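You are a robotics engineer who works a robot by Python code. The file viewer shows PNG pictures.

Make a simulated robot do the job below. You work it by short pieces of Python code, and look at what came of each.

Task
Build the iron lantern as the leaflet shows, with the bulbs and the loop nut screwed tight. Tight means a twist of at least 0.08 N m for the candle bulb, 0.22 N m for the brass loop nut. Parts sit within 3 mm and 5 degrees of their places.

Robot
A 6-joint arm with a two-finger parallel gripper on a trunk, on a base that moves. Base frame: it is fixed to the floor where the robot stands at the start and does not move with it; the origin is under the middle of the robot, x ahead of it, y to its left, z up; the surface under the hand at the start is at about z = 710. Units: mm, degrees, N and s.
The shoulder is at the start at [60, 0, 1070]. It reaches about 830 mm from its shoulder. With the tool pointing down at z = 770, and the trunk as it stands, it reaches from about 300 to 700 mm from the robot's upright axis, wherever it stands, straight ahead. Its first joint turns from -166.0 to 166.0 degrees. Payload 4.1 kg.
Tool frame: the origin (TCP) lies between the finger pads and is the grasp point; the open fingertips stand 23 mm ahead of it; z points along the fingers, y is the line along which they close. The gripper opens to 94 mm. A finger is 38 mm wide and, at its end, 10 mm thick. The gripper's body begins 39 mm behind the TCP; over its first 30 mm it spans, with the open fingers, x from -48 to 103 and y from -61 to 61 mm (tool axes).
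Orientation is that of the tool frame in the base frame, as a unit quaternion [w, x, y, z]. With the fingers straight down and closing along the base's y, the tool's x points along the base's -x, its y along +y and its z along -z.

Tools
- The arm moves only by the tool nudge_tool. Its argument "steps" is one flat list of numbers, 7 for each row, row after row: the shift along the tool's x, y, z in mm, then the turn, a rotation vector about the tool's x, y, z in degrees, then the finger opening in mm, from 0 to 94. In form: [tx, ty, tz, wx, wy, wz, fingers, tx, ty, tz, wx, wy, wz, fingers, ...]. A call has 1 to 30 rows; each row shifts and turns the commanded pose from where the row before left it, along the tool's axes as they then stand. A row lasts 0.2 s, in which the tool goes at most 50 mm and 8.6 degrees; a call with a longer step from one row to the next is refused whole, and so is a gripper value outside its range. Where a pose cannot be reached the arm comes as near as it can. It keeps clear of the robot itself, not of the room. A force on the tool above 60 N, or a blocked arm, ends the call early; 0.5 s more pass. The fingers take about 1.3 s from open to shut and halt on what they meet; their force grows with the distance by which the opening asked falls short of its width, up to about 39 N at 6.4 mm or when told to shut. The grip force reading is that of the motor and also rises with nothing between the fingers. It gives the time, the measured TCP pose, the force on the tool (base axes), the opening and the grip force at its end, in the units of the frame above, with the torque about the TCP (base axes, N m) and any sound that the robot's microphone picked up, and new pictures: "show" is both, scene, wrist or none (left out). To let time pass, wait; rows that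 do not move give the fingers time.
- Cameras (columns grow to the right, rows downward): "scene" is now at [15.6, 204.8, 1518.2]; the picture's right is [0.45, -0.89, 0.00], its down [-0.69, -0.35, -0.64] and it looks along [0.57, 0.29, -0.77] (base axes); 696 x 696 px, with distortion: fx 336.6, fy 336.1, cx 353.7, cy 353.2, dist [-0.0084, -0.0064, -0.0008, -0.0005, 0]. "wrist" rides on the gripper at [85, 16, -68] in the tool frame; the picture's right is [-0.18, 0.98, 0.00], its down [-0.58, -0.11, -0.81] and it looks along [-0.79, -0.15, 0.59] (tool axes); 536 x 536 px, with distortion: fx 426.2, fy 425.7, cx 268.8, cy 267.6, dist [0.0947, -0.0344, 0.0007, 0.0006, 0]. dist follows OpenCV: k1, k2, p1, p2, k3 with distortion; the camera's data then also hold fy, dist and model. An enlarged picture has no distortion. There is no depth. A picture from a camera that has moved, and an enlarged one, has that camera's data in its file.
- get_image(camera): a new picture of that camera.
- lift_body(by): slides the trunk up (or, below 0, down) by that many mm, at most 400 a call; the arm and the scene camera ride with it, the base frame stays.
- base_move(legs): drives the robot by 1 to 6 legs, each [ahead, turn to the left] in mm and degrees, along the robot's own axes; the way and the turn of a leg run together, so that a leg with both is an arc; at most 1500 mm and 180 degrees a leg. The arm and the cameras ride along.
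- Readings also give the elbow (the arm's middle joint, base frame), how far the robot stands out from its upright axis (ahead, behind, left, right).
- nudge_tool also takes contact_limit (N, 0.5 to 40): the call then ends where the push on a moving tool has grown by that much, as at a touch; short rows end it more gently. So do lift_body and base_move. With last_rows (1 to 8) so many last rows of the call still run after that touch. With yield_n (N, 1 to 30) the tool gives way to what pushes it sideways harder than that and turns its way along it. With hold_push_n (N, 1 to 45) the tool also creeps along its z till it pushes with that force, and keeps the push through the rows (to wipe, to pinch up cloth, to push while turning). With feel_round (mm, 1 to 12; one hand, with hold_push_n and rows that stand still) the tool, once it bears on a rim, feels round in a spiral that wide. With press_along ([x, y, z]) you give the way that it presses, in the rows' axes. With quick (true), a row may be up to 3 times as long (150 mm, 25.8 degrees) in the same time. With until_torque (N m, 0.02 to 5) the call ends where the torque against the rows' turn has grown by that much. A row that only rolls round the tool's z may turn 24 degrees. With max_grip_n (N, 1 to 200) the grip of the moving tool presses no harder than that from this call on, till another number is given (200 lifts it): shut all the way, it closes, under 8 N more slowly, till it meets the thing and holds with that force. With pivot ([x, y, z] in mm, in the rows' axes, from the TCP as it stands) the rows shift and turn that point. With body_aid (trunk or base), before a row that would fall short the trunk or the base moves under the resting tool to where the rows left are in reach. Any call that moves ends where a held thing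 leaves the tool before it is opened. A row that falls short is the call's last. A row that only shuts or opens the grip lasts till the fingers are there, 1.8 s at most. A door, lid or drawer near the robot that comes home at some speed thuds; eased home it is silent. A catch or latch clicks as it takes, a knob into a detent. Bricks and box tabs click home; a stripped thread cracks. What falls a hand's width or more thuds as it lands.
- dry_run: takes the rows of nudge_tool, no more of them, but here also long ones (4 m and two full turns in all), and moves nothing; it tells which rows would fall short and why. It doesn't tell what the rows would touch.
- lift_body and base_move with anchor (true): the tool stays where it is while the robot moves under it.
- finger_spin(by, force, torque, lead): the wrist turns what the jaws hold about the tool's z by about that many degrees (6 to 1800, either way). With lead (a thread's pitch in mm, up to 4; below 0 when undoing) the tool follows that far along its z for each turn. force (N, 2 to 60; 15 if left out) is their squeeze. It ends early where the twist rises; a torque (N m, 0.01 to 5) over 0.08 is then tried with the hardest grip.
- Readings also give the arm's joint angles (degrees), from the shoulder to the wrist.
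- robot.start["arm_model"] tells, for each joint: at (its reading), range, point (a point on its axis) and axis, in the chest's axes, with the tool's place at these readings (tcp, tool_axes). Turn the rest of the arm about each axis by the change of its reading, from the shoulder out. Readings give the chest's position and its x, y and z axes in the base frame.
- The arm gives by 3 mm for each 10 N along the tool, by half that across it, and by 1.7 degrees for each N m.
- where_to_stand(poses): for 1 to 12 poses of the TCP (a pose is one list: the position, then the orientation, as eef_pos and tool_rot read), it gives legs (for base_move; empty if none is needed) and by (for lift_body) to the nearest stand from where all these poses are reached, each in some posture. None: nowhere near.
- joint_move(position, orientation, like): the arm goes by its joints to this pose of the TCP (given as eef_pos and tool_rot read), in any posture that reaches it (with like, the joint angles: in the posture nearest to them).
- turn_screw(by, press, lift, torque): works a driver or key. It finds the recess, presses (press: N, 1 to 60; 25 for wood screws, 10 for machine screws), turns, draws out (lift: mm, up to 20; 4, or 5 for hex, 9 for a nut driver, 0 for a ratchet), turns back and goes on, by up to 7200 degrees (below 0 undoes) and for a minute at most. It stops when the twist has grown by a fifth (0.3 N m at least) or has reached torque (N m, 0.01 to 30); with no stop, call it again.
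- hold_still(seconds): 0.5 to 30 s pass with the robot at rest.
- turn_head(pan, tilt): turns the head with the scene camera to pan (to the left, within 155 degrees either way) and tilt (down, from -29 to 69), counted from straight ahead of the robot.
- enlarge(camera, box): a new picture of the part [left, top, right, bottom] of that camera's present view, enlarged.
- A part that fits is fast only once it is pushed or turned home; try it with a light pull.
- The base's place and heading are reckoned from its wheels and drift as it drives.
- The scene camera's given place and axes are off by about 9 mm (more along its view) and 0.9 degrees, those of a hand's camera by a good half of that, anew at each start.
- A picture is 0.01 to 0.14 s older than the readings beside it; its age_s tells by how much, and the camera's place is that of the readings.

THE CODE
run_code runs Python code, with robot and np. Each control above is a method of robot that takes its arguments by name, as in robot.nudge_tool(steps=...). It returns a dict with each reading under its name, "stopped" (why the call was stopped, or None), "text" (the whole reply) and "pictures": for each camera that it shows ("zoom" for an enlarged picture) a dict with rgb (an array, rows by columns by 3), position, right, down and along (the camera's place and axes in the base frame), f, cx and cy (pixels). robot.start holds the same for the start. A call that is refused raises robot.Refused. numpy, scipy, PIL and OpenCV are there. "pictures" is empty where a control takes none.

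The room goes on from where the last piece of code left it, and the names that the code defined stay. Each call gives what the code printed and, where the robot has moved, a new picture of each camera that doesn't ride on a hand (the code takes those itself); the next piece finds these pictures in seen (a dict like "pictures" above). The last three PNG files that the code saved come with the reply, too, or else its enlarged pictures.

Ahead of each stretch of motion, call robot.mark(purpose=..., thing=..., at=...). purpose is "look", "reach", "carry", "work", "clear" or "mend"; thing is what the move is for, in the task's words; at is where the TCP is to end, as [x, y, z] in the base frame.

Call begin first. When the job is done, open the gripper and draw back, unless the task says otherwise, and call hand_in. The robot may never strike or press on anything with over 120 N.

Request:
begin()

```text
The code runs in /workdir/runs/start0.
t: 0.0
eef_pos: [467.0, 166.4, 1094.9]
tool_rot: [0.0, 0.0, 1.0, 0.0]
wrist_force: [-0.3, -0.2, -0.4]
ft_torque: [0.01, -0.04, -0.02]
grip_width: 93.9
gripper_force: 0.1
joint angles: [-22.3, 14.4, 0.0, 97.2, 0.0, 68.3, 22.3]
elbow: [162.6, 43.2, 1364.3]
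trunk travel left (down, up): [-500.0, 90.0]
robot x, y, heading: [0.8, -2.1, 0.2]
stands out: [515.0, 255.0, 305.0, 268.0]
chest position: [-0.7, 1.0, 1070.0]
chest axes: [[1.0, 0.0, 0.0], [0.0, 1.0, -0.0001], [0.0, 0.0001, 1.0]]
head pan, tilt: [26.8, 50.5]
at 0 s; pictures: scene
```

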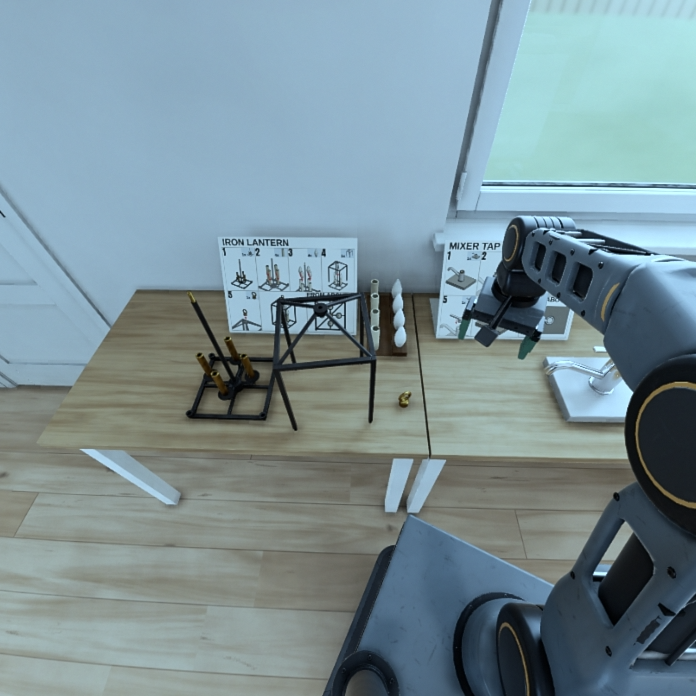

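```python
from PIL import Image
import json
def save(p,name):
    Image.fromarray(p['rgb']).save(name)
print(robot.start.keys())
print(robot.start['arm_model'])
a=robot.enlarge(camera='scene',box=[212,215,372,375]); save(a['pictures']['zoom'],'a.png')
b=robot.enlarge(camera='scene',box=[170,280,330,440]); save(b['pictures']['zoom'],'b.png')
c=robot.enlarge(camera='scene',box=[310,270,460,420]); save(c['pictures']['zoom'],'c.png')
print(a['text']); print({k:v for k,v in a['pictures']['zoom'].items() if k!='rgb'}, a['pictures']['zoom']['rgb'].shape)
```

```text
dict_keys(['stopped', 'text', 't', 'eef_pos', 'tool_rot', 'wrist_force', 'ft_torque', 'grip_width', 'gripper_force', 'joint angles', 'elbow', 'trunk travel left (down, up)', 'robot x, y, heading', 'stands out', 'chest position', 'chest axes', 'head pan, tilt', 'pictures', 'arm_model'])
{'at': [-22.25, 14.43, 0.0, 97.24, 0.0, 68.34, 22.25], 'range': [[-164.0, 164.0], [-84.0, 118.0], [0.0, 0.0], [2.0, 147.0], [-164.0, 164.0], [-115.0, 115.0], [-172.0, 172.0]], 'point': [[60.0, -0.1, -160.8], [60.0, -0.1, 0.1], [81.6, 8.7, 90.8], [164.5, 42.6, 293.4], [269.6, 85.6, 287.3], [466.6, 166.2, 202.7], [466.6, 166.2, 132.7]], 'axis': [[0.0, 0.0001, -1.0], [-0.3787, 0.9255, 0.0001], [0.0, 0.0, 0.0], [-0.3787, 0.9255, 0.0001], [0.8602, 0.352, -0.3691], [-0.3787, 0.9255, 0.0], [0.0, 0.0, -1.0]], 'slides': [False, False, False, False, False, False, False], 'tcp': [466.6, 166.2, 25.7], 'tool_axes': [[-1.0, -0.0001, 0.0], [-0.0001, 1.0, 0.0], [0.0, 0.0, -1.0]]}
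4.33 times; it has an f, cx and cy of its own
{'position': array([  15.6,  204.8, 1518.2]), 'right': array([ 4.508e-01, -8.926e-01,  1.000e-04]), 'down': array([-0.6886, -0.3478, -0.6363]), 'along': array([ 0.568 ,  0.2868, -0.7714]), 'f': 1458.7, 'cx': 615.8, 'cy': 601.0, 'age_s': 0.025} (696, 696, 3)
at 0 s; pictures: a.png, b.png, c.png
```

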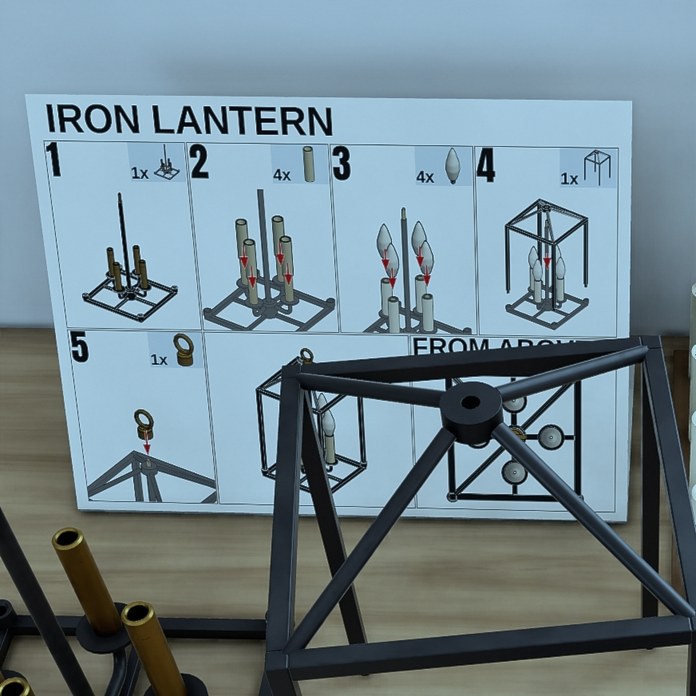

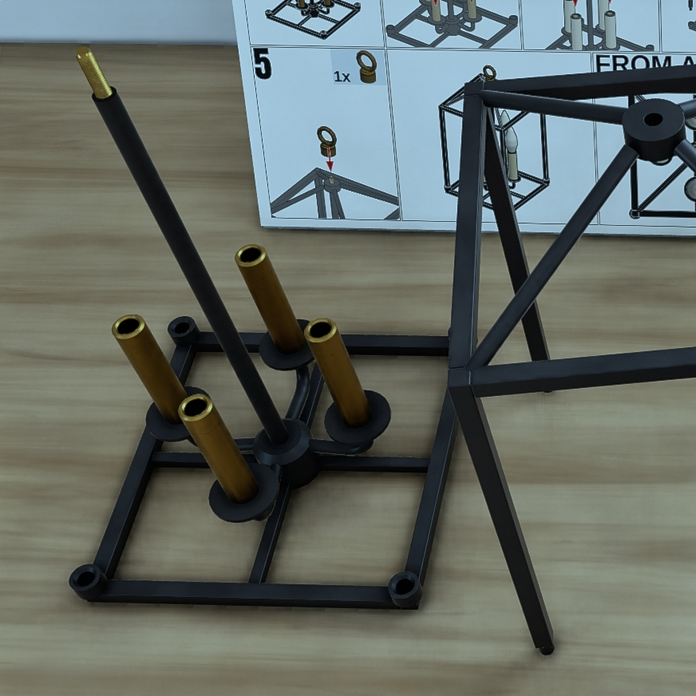

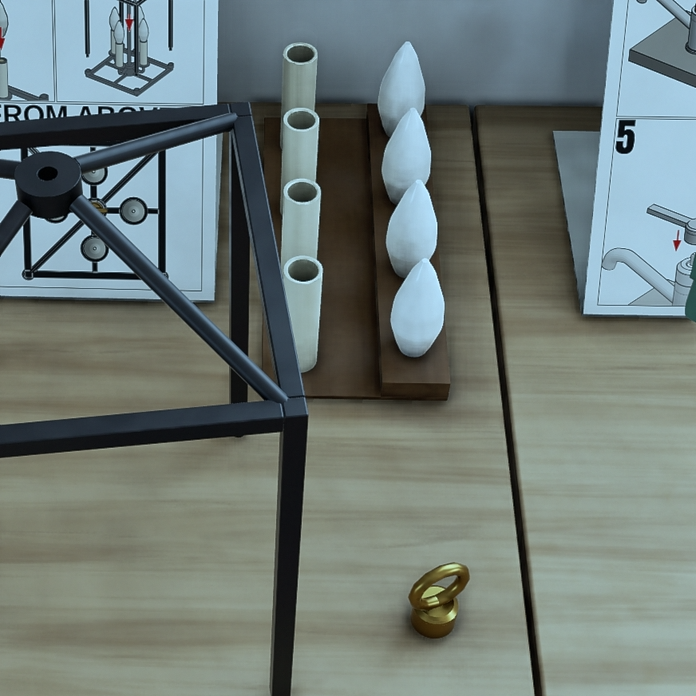

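```python
a=robot.enlarge(camera='scene',box=[218,240,292,314]); save(a['pictures']['zoom'],'a.png')
b=robot.enlarge(camera='scene',box=[284,240,358,314]); save(b['pictures']['zoom'],'b.png')
c=robot.enlarge(camera='scene',box=[260,265,360,365]); save(c['pictures']['zoom'],'c.png')
```

```text
at 0 s; pictures: a.png, b.png, c.png
```

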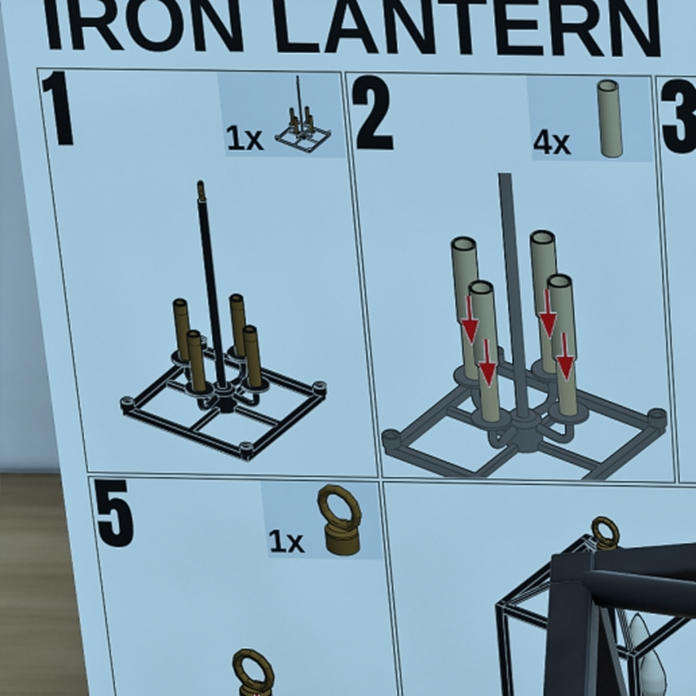

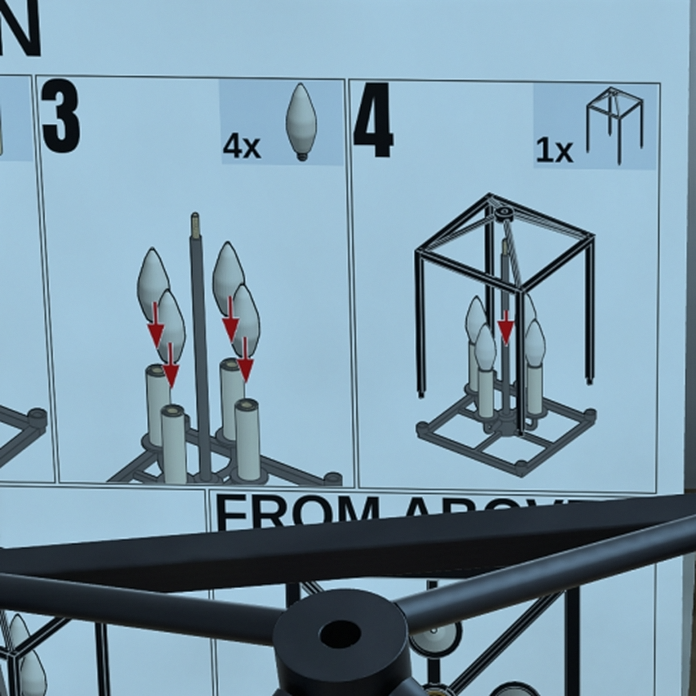

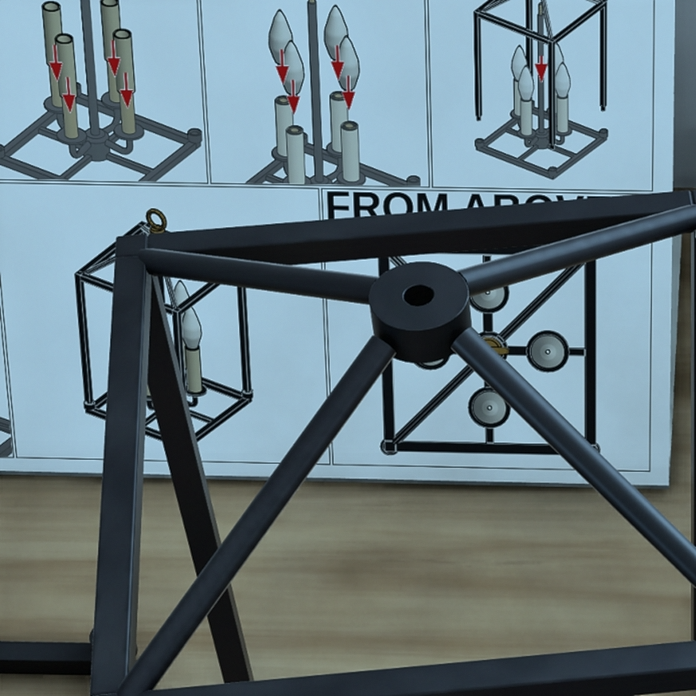

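```python
import cv2
from scipy.spatial.transform import Rotation as Rot
np.set_printoptions(precision=2,suppress=True,linewidth=160)
def ray(p,u,v):
    if 'dist' in p and p['dist'] is not None:
        K=np.array([[p['f'],0,p['cx']],[0,p.get('fy',p['f']),p['cy']],[0,0,1.]])
        x,y=cv2.undistortPoints(np.array([[[u,v]]],float),K,np.array(p['dist'],float))[0,0]
    else:
        x=(u-p['cx'])/p['f']; y=(v-p['cy'])/p['f']
    d=np.array(p['along'])+x*np.array(p['right'])+y*np.array(p['down'])
    return np.array(p['position'],float),d/np.linalg.norm(d)
def onz(p,u,v,z):
    o,d=ray(p,u,v); return o+d*(z-o[2])/d[2]
def proj(p,X):
    X=np.atleast_2d(np.array(X,float))-np.array(p['position'])
    c=np.stack([X@np.array(p['right']),X@np.array(p['down']),X@np.array(p['along'])],1)
    if 'dist' in p and p['dist'] is not None:
        K=np.array([[p['f'],0,p['cx']],[0,p.get('fy',p['f']),p['cy']],[0,0,1.]])
        return cv2.projectPoints(c,np.zeros(3),np.zeros(3),K,np.array(p['dist'],float))[0][:,0]
    return np.stack([p['cx']+p['f']*c[:,0]/c[:,2],p['cy']+p['f']*c[:,1]/c[:,2]],1)
print({k:v for k,v in robot.start['pictures']['scene'].items() if k!='rgb'})
S0=robot.start['pictures']['scene']
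def zoom(cam,box,name=None):
    p=robot.enlarge(camera=cam,box=[int(x) for x in box])['pictures']['zoom']
    if name: save(p,name)
    return p
Z1=zoom('scene',[176,318,286,428],'a.png')
Z2=zoom('scene',[260,285,410,435],'b.png')
Z3=zoom('scene',[345,272,435,362],'c.png')
for n,(u,v) in dict(tFL=(38,445),tFR=(429,456),tBL=(137,290),tBR=(412,293),baseFL=(189,417),baseFR=(265,419),leg1=(295,429),leg2=(370,422),nut=(403,405),trayFR=(407,356),trayFL=(368,356),t2=(600,460)).items():
    print(n,onz(S0,u,v,710))
W=robot.get_image(camera='wrist')['pictures']['wrist'];print({k:v for k,v in W.items() if k!='rgb'})
```

```text
{'position': array([  15.6,  204.8, 1518.2]), 'right': array([ 0.45, -0.89,  0.  ]), 'down': array([-0.69, -0.35, -0.64]), 'along': array([ 0.57,  0.29, -0.77]), 'f': 336.6, 'cx': 353.7, 'cy': 353.2, 'fy': 336.1, 'dist': array([-0.01, -0.01, -0.  , -0.  ,  0.  ]), 'model': 'radial', 'age_s': 0.025}
tFL [ -28.56 1090.11  710.  ]
tFR [398.56 188.08 710.  ]
tBL [ 519.76 1357.41  710.  ]
tBR [961.6  443.81 710.  ]
baseFL [210.88 800.8  710.  ]
baseFR [298.86 614.25 710.  ]
leg1 [310.45 526.31 710.  ]
leg2 [417.8  359.19 710.  ]
nut [506.21 299.87 710.  ]
trayFR [674.96 353.07 710.  ]
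trayFL [620.6  460.75 710.  ]
t2 [ 578.73 -196.57  710.  ]
{'position': array([ 382.8,  182.3, 1164.7]), 'right': array([ 0.18,  0.98, -0.  ]), 'down': array([ 0.58, -0.11,  0.81]), 'along': array([ 0.79, -0.15, -0.59]), 'f': 426.2, 'cx': 268.8, 'cy': 267.6, 'fy': 425.7, 'dist': array([ 0.09, -0.03,  0.  ,  0.  ,  0.  ]), 'model': 'radial', 'age_s': 0.016}
at 0 s; pictures: a.png, b.png, c.png
```

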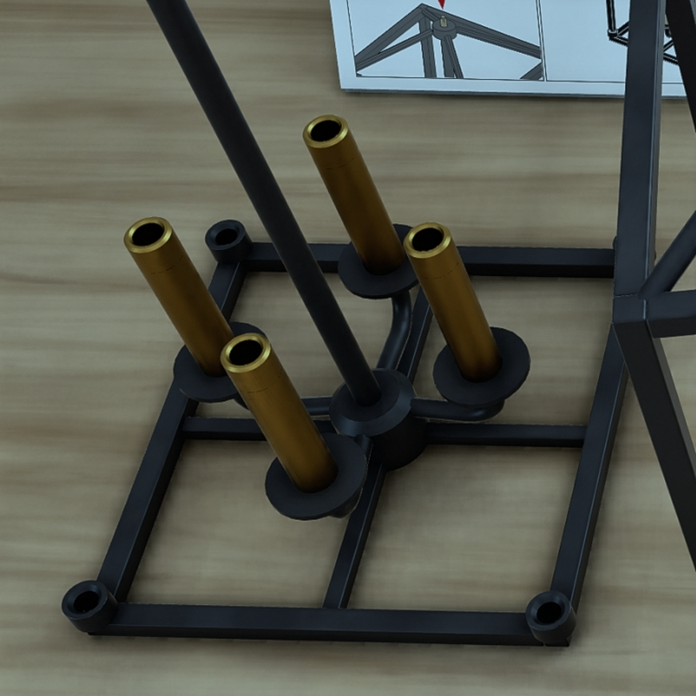

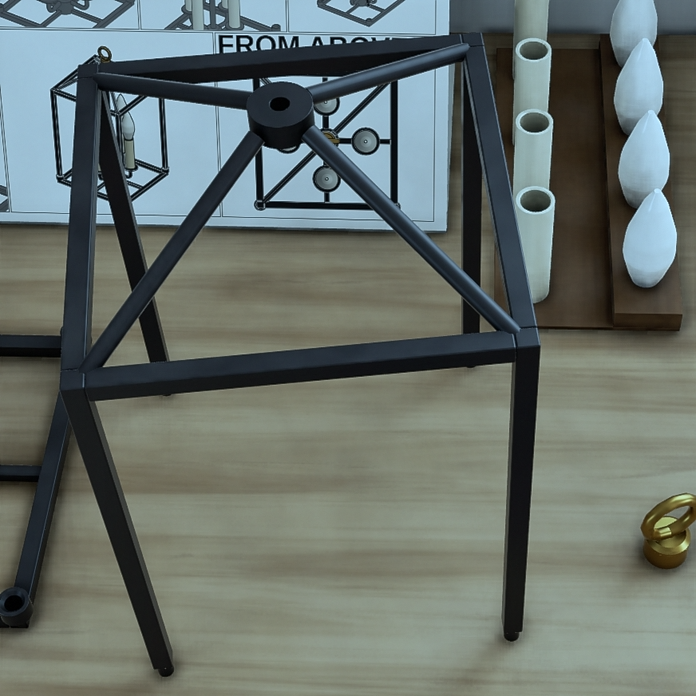

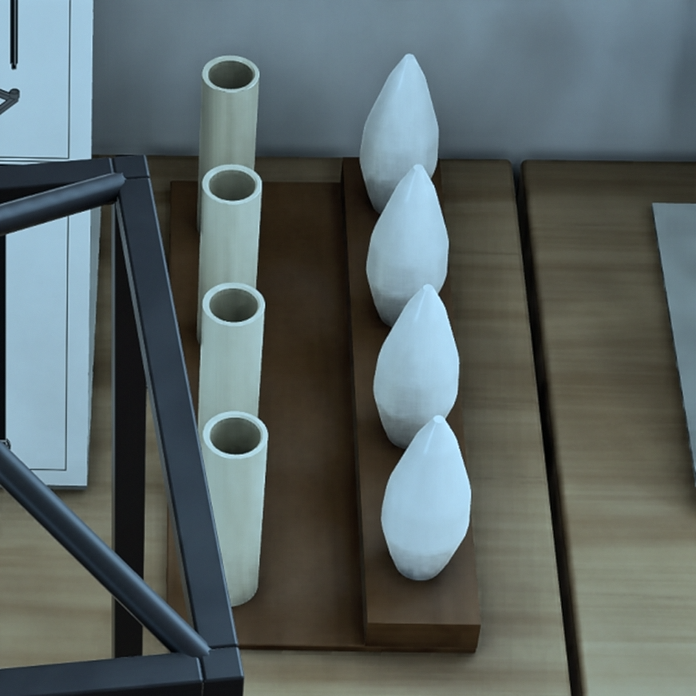

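```python
G1=zoom('scene',[440,215,600,375],'a.png')
G2=zoom('scene',[300,420,576,696],'b.png')
save(W,'c.png')
```

```text
at 0 s; pictures: a.png, b.png, c.png
```

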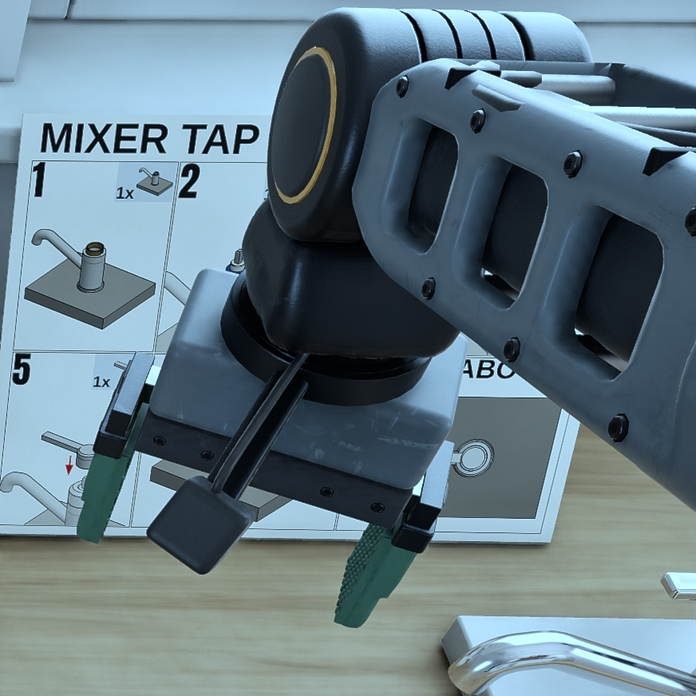

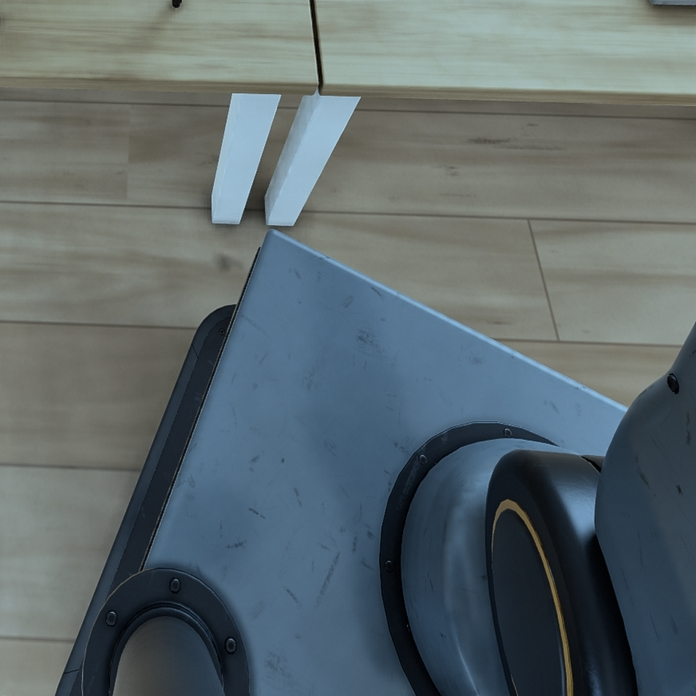

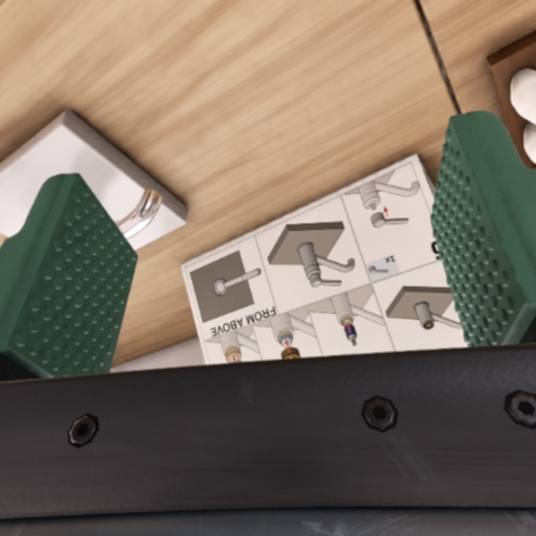

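```python
from scipy.optimize import least_squares
for z in (0,200,400,600,700,750,800,820,850,900):
    print(z,'corner',onz(G2,270,230,z),'edge',onz(G2,626,408,z),'ring-left',onz(G2,380,565,z),'post',onz(G2,165,660,z),'dark',onz(G2,215,305,z))
print('legs',onz(G2,226,222,0),onz(G2,280,225,0))
# lantern base fit
ZB=zoom('scene',[170,280,330,440])
def R2(a): a=np.radians(a); return np.array([[np.cos(a),-np.sin(a)],[np.sin(a),np.cos(a)]])
def f(x):
    cx,cy,a,h,r,zs,zc,zr,zt,zd=x
    c=np.array([cx,cy]);R=R2(a);res=[]
    P=lambda u,v,z:np.r_[c+R@np.array([u,v]),z]
    for X,px in [(P(-h,h,zc),(85,600)),(P(-h,-h,zc),(550,610)),(P(h,h,zc),(225,235)),
                 (P(r,0,zs),(326,131)),(P(0,r,zs),(148,234)),(P(-r,0,zs),(246,352)),(P(0,-r,zs),(428,240)),
                 (P(-r,0,zd),(315,476)),(P(0,-r,zd),(481,366)),(P(-h-6,-h-6,710),(569,646))]:
        res+=list(proj(Z1,X)[0]-px)
    res+=list(proj(ZB,P(0,0,zr))[0]-(104,95))+list(proj(ZB,P(0,0,zt))[0]-(84,52))
    return res
s=least_squares(f,[348,751,25,95,58,840,730,1030,1050,760]);print(s.x,np.abs(s.fun).max())
LB0=s.x.copy()
def f(x):
    cx,cy,a,h,zf,zh=x
    c=np.array([cx,cy]);R=R2(a);res=[]
    P=lambda u,v,z:np.r_[c+R@np.array([u,v]),z]
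    for X,px in [(P(-h,h,711),(167,671)),(P(-h,-h,711),(512,636)),(P(h,-h,711),(472,364)),(P(-h,h,zf),(73,380)),(P(-h,-h,zf),(526,337)),(P(h,-h,zf),(472,39)),(P(h,h,zf),(89,70)),(P(0,0,zh),(280,104))]:
        res+=list(proj(Z2,X)[0]-px)
    return res
s=least_squares(f,[450,500,30,95,960,1030]);print(s.x,np.abs(s.fun).max());CG0=s.x.copy()
for z in (790,800,810): print(z,[onz(Z3,*px,z) for px in [(235,435),(233,304),(232,184),(230,73)]])
print(onz(Z3,230,585,714))
for z in (800,810,820): print(z,[onz(Z3,*px,z) for px in [(438,419),(427,288),(417,167),(409,57)]])
print(onz(Z3,418,562,730), onz(Z3,479,652,710),onz(Z3,480,625,730))
```

```text
0 corner [452.87 165.67   0.  ] edge [ 461.   -411.95    0.  ] ring-left [ 115.18 -125.67    0.  ] post [-104.25  101.31    0.  ] dark [304.81 205.46   0.  ]
200 corner [395.27 170.82 200.  ] edge [ 402.33 -330.7   200.  ] ring-left [102.06 -82.14 200.  ] post [-88.46 114.94 200.  ] dark [266.71 205.37 200.  ]
400 corner [337.66 175.98 400.  ] edge [ 343.65 -249.46  400.  ] ring-left [ 88.95 -38.6  400.  ] post [-72.67 128.58 400.  ] dark [228.61 205.29 400.  ]
600 corner [280.06 181.13 600.  ] edge [ 284.98 -168.21  600.  ] ring-left [ 75.83   4.93 600.  ] post [-56.88 142.21 600.  ] dark [190.51 205.2  600.  ]
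700 corner [251.26 183.71 700.  ] edge [ 255.64 -127.58  700.  ] ring-left [ 69.27  26.7  700.  ] post [-48.99 149.03 700.  ] dark [171.46 205.16 700.  ]
750 corner [236.86 185.   750.  ] edge [ 240.97 -107.27  750.  ] ring-left [ 65.99  37.58 750.  ] post [-45.04 152.43 750.  ] dark [161.94 205.13 750.  ]
800 corner [222.46 186.29 800.  ] edge [226.3  -86.96 800.  ] ring-left [ 62.71  48.47 800.  ] post [-41.09 155.84 800.  ] dark [152.41 205.11 800.  ]
820 corner [216.7 186.8 820. ] edge [220.43 -78.84 820.  ] ring-left [ 61.4   52.82 820.  ] post [-39.52 157.21 820.  ] dark [148.6 205.1 820. ]
850 corner [208.05 187.58 850.  ] edge [211.63 -66.65 850.  ] ring-left [ 59.43  59.35 850.  ] post [-37.15 159.25 850.  ] dark [142.89 205.09 850.  ]
900 corner [193.65 188.87 900.  ] edge [196.96 -46.34 900.  ] ring-left [ 56.15  70.23 900.  ] post [-33.2  162.66 900.  ] dark [133.36 205.07 900.  ]
legs [430.48 238.67   0.  ] [468.28 153.04   0.  ]
[ 345.41  748.32   25.38   97.83   57.23  854.81  729.83 1038.16 1065.04  766.74] 6.986349615691665
[ 445.01  496.89   33.21   99.09  985.19 1042.72] 6.496822506450428
790 [array([667.41, 461.18, 790.  ]), array([733.83, 492.26, 790.  ]), array([800.48, 523.05, 790.  ]), array([867.4, 554.5, 790. ])]
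800 [array([658.46, 457.66, 800.  ]), array([723.97, 488.31, 800.  ]), array([789.7 , 518.68, 800.  ]), array([855.7 , 549.69, 800.  ])]
810 [array([649.51, 454.14, 810.  ]), array([714.1 , 484.36, 810.  ]), array([778.92, 514.31, 810.  ]), array([844.01, 544.89, 810.  ])]
[657.72 454.85 714.  ]
800 [array([701.34, 391.6 , 800.  ]), array([767.59, 422.57, 800.  ]), array([834.55, 453.8 , 800.  ]), array([901.09, 484.31, 800.  ])]
810 [array([691.79, 389.  , 810.  ]), array([757.12, 419.54, 810.  ]), array([823.14, 450.33, 810.  ]), array([888.76, 480.41, 810.  ])]
820 [array([682.24, 386.4 , 820.  ]), array([746.65, 416.51, 820.  ]), array([811.74, 446.86, 820.  ]), array([876.43, 476.52, 820.  ])]
[690.07 387.48 730.  ] [673.76 352.47 710.  ] [670.48 353.4  730.  ]
at 0 s; pictures: 014_zoom.png
```

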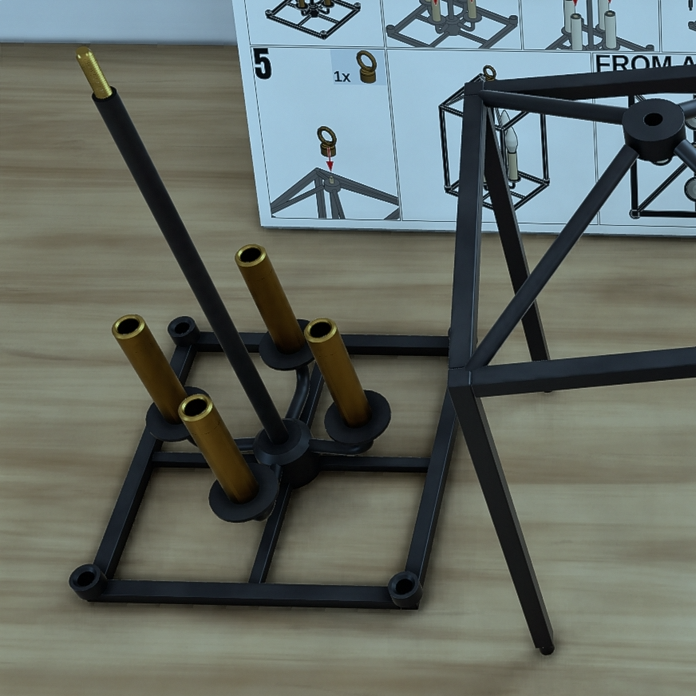

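```python
def quatR(q): return Rot.from_quat([q[1],q[2],q[3],q[0]]).as_matrix()
def Rquat(R):
    q=Rot.from_matrix(R).as_quat(); return [float(q[3]),float(q[0]),float(q[1]),float(q[2])]
P0=np.array(robot.start['eef_pos']);R0=quatR(robot.start['tool_rot'])
def drawbox(img,p,P,R,b,col,sc=1):
    x0,x1,y0,y1,z0,z1=b
    V=np.array([[x,y,z] for x in (x0,x1) for y in (y0,y1) for z in (z0,z1)])
    q=proj(p,P+V@R.T)*sc
    for i in range(8):
        for k in (1,2,4):
            if not i&k: cv2.line(img,tuple(int(round(t)) for t in q[i]),tuple(int(round(t)) for t in q[i|k]),col,1,cv2.LINE_AA)
G1=zoom('scene',[450,250,565,365])
img=cv2.resize(np.clip(255*(G1['rgb']/255.)**0.6,0,255).astype(np.uint8),None,fx=1.5,fy=1.5,interpolation=cv2.INTER_CUBIC)
Image.fromarray(img).save('a.png')
drawbox(img,G1,P0,R0,(-19,19,47,57,-39,23),(255,255,0),1.5)
drawbox(img,G1,P0,R0,(-19,19,-57,-47,-39,23),(255,255,0),1.5)
drawbox(img,G1,P0,R0,(-48,48,-61,61,-69,-39),(255,0,0),1.5)
drawbox(img,G1,P0,R0,(84,86,15,17,-69,-67),(0,255,0),1.5)
drawbox(img,G1,P0,R0,(-1,1,-1,1,-177,-107),(0,255,0),1.5)
Image.fromarray(img).save('b.png')
```

```text
at 0 s; pictures: a.png, b.png
```

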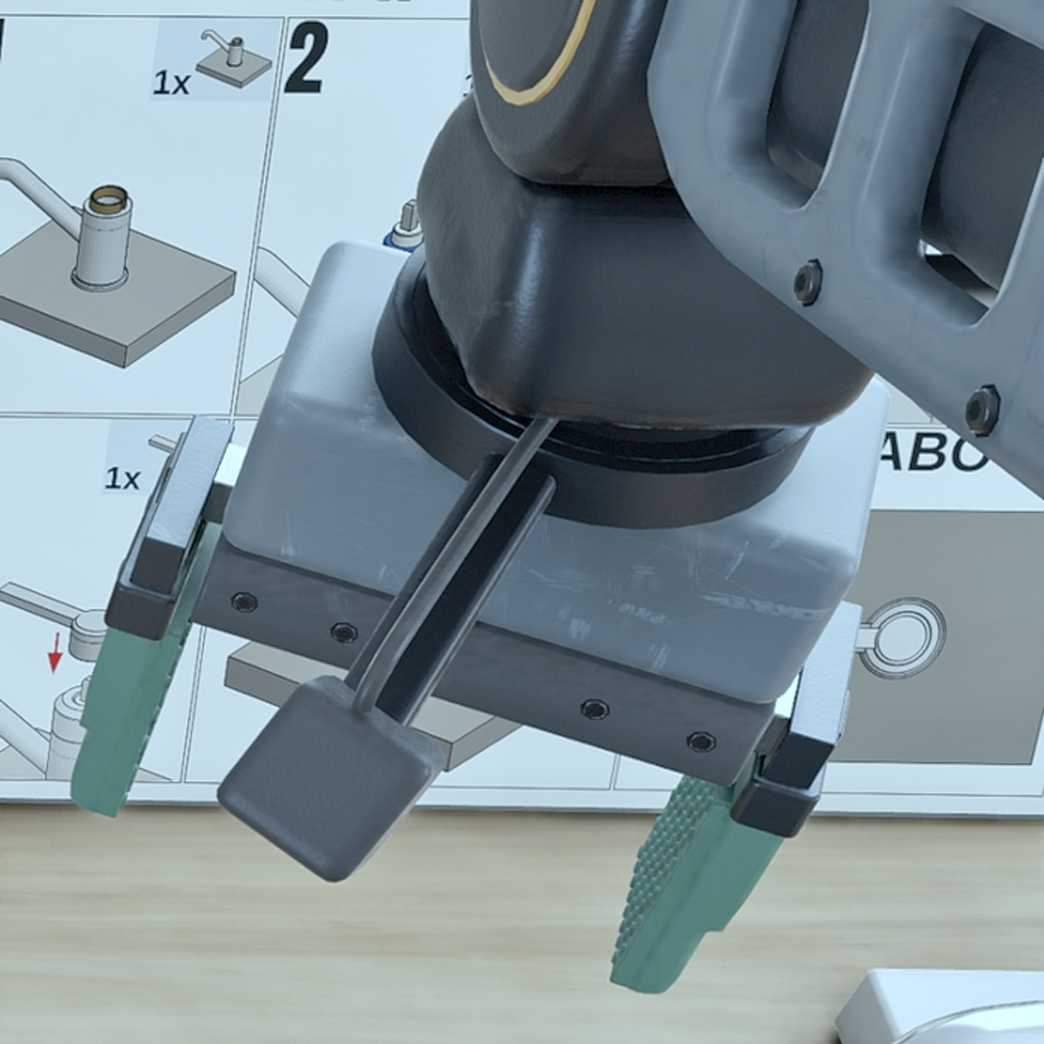

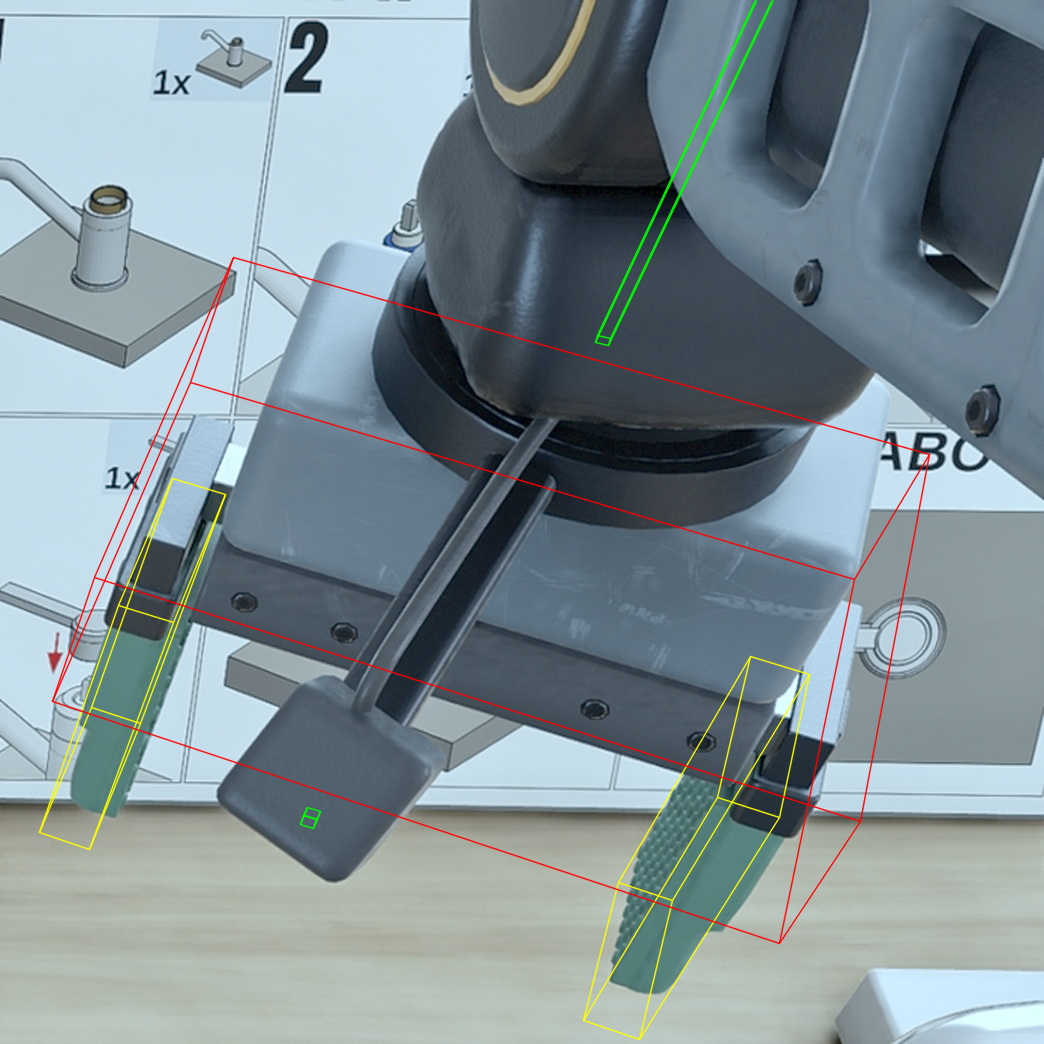

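```python
def f(x):
    ox,oy,bx,by,zt,zm,dx,dy,zd,fx=x
    off=G1['right']*ox+G1['down']*oy;res=[]
    for X,px in [((-bx,by,zt),(330,233)),((bx,by,zt),(270,400)),((bx,-by,zt),(853,582)),((-bx,-by,zt),(893,385)),
                 ((bx,by,zm),(220,543)),((bx,-by,zm),(778,708)),((dx,dy,zd),(190,622)),((dx,-dy,zd),(741,787)),
                 ((fx,47,23),(115,817)),((fx,-47,23),(610,985))]:
        res+=list(proj(G1,P0+R0@np.array(X)+off)[0]*1.5-px)
    for X,px in [((fx,47,23),(452,116)),((fx,-47,23),(80,173)),((-fx,-47,23),(137,254)),((-fx,47,23),(430,212))]:
        res+=list(proj(W,P0+R0@np.array(X))[0]-px)
    o,d=ray(W,268,362);o=R0.T@(o-P0);d=R0.T@d
    res.append(5*((o+d*(zd-o[2])/d[2])[0]-dx))
    return res
s=least_squares(f,[0,0,30,49,-95,-60,28,48,-42,17]);print(s.x,s.fun)
for z in (880,900,910): print(z,[onz(G2,*px,z)[:2]-[60,0] for px in [(380,565),(420,450),(490,422),(555,445),(415,690)]],[np.linalg.norm(onz(G2,*px,z)[:2]-[60,0]).round() for px in [(380,565),(420,450),(490,422),(555,445),(415,690)]])
```

```text
[  3.63  -5.02  25.53  46.18 -88.62 -58.56  34.53  45.83 -47.55  16.35] [  8.01   0.26  -1.02   4.48   3.26  -2.84   2.17   3.93  -1.15  -5.07  -1.82   3.59   0.68  -5.41  -2.5    4.86  -3.82  -2.74  -4.67  -2.04  -1.28 -11.53
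   7.9  -10.76   3.1  -15.27   2.93 -10.42   0.23]
880 [array([-2.54, 65.88]), array([61.48, 58.58]), array([95.84, 22.28]), array([102.29, -16.65]), array([-43.74,  34.56])] [np.float64(66.0), np.float64(85.0), np.float64(98.0), np.float64(104.0), np.float64(56.0)]
900 [array([-3.85, 70.23]), array([58.16, 63.16]), array([91.45, 28.  ]), array([97.7 , -9.71]), array([-43.76,  39.9 ])] [np.float64(70.0), np.float64(86.0), np.float64(96.0), np.float64(98.0), np.float64(59.0)]
910 [array([-4.51, 72.41]), array([56.51, 65.45]), array([89.25, 30.86]), array([95.4 , -6.24]), array([-43.77,  42.56])] [np.float64(73.0), np.float64(86.0), np.float64(94.0), np.float64(96.0), np.float64(61.0)]
at 0 s; pictures: none, as the robot has not moved
```

```python
AM=robot.start['arm_model']
JI=[0,1,3,4,5,6]
Q0=np.array(AM['at'])[JI];JP=np.array(AM['point'])[JI];JA=np.array(AM['axis'])[JI];JA/=np.linalg.norm(JA,axis=1)[:,None];JR=np.array(AM['range'])[JI]
def rotv(a,deg): return Rot.from_rotvec(np.array(a,float)*np.radians(deg)).as_matrix()
def fk_raw(q):
    T=np.eye(4);Ts=[]
    for i in range(6):
        R=rotv(JA[i],q[i]-Q0[i]);M=np.eye(4);M[:3,:3]=R;M[:3,3]=JP[i]-R@JP[i];T=T@M;Ts.append(T)
    return Ts
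Ts=fk_raw(np.zeros(6))
for i in range(6): print(i,(Ts[i]@np.r_[JP[i],1])[:3],Ts[i][:3,:3]@JA[i])
print((Ts[5]@np.r_[AM['tcp'],1])[:3],(Ts[5][:3,:3]@np.array(AM['tool_axes']).T))
A1=zoom('scene',[450,190,696,436])
img=cv2.resize(np.clip(255*(A1['rgb']/255.)**0.7,0,255).astype(np.uint8),None,fx=1.5,fy=1.5,interpolation=cv2.INTER_CUBIC)
off=A1['right']*3.6+A1['down']*-5
CH=np.array(robot.start['chest position'])
def circ(img,p,c,a,r,col,sc=1):
    a=np.array(a,float);e=np.cross(a,[0.3,0.2,1]);e/=np.linalg.norm(e);g=np.cross(a,e)
    t=np.linspace(0,2*np.pi,60)[:,None]
    q=(proj(p,c+r*(np.cos(t)*e+np.sin(t)*g))+.5)*sc-.5
    cv2.polylines(img,[np.round(q*16).astype(np.int32)],True,col,1,cv2.LINE_AA,4)
for s_ in (-1,1):
    circ(img,A1,CH+off+JP[4]+s_*42*JA[4],JA[4],36,(255,0,0),1.5)
    circ(img,A1,CH+off+JP[2]+s_*50*JA[2],JA[2],45,(255,0,0),1.5)
for t in (0,80,160): circ(img,A1,CH+off+JP[3]+t*JA[3],JA[3],45,(0,255,0),1.5)
Image.fromarray(img).save('a.png')
```

```text
0 [  60.    -0.1 -160.8] [ 0.  0. -1.]
1 [60.01 -0.1   0.1 ] [-0.  1.  0.]
2 [ 96.25  -0.16 312.28] [-0.  1.  0.]
3 [ 60.    -0.18 420.06] [-0. -0.  1.]
4 [ 60.03  -0.22 649.11] [0. 1. 0.]
5 [ 60.02  -0.23 719.11] [-0. -0.  1.]
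[ 60.    -0.24 826.11] [[ 1.  0. -0.]
 [-0.  1. -0.]
 [ 0.  0.  1.]]
at 0 s; pictures: a.png
```

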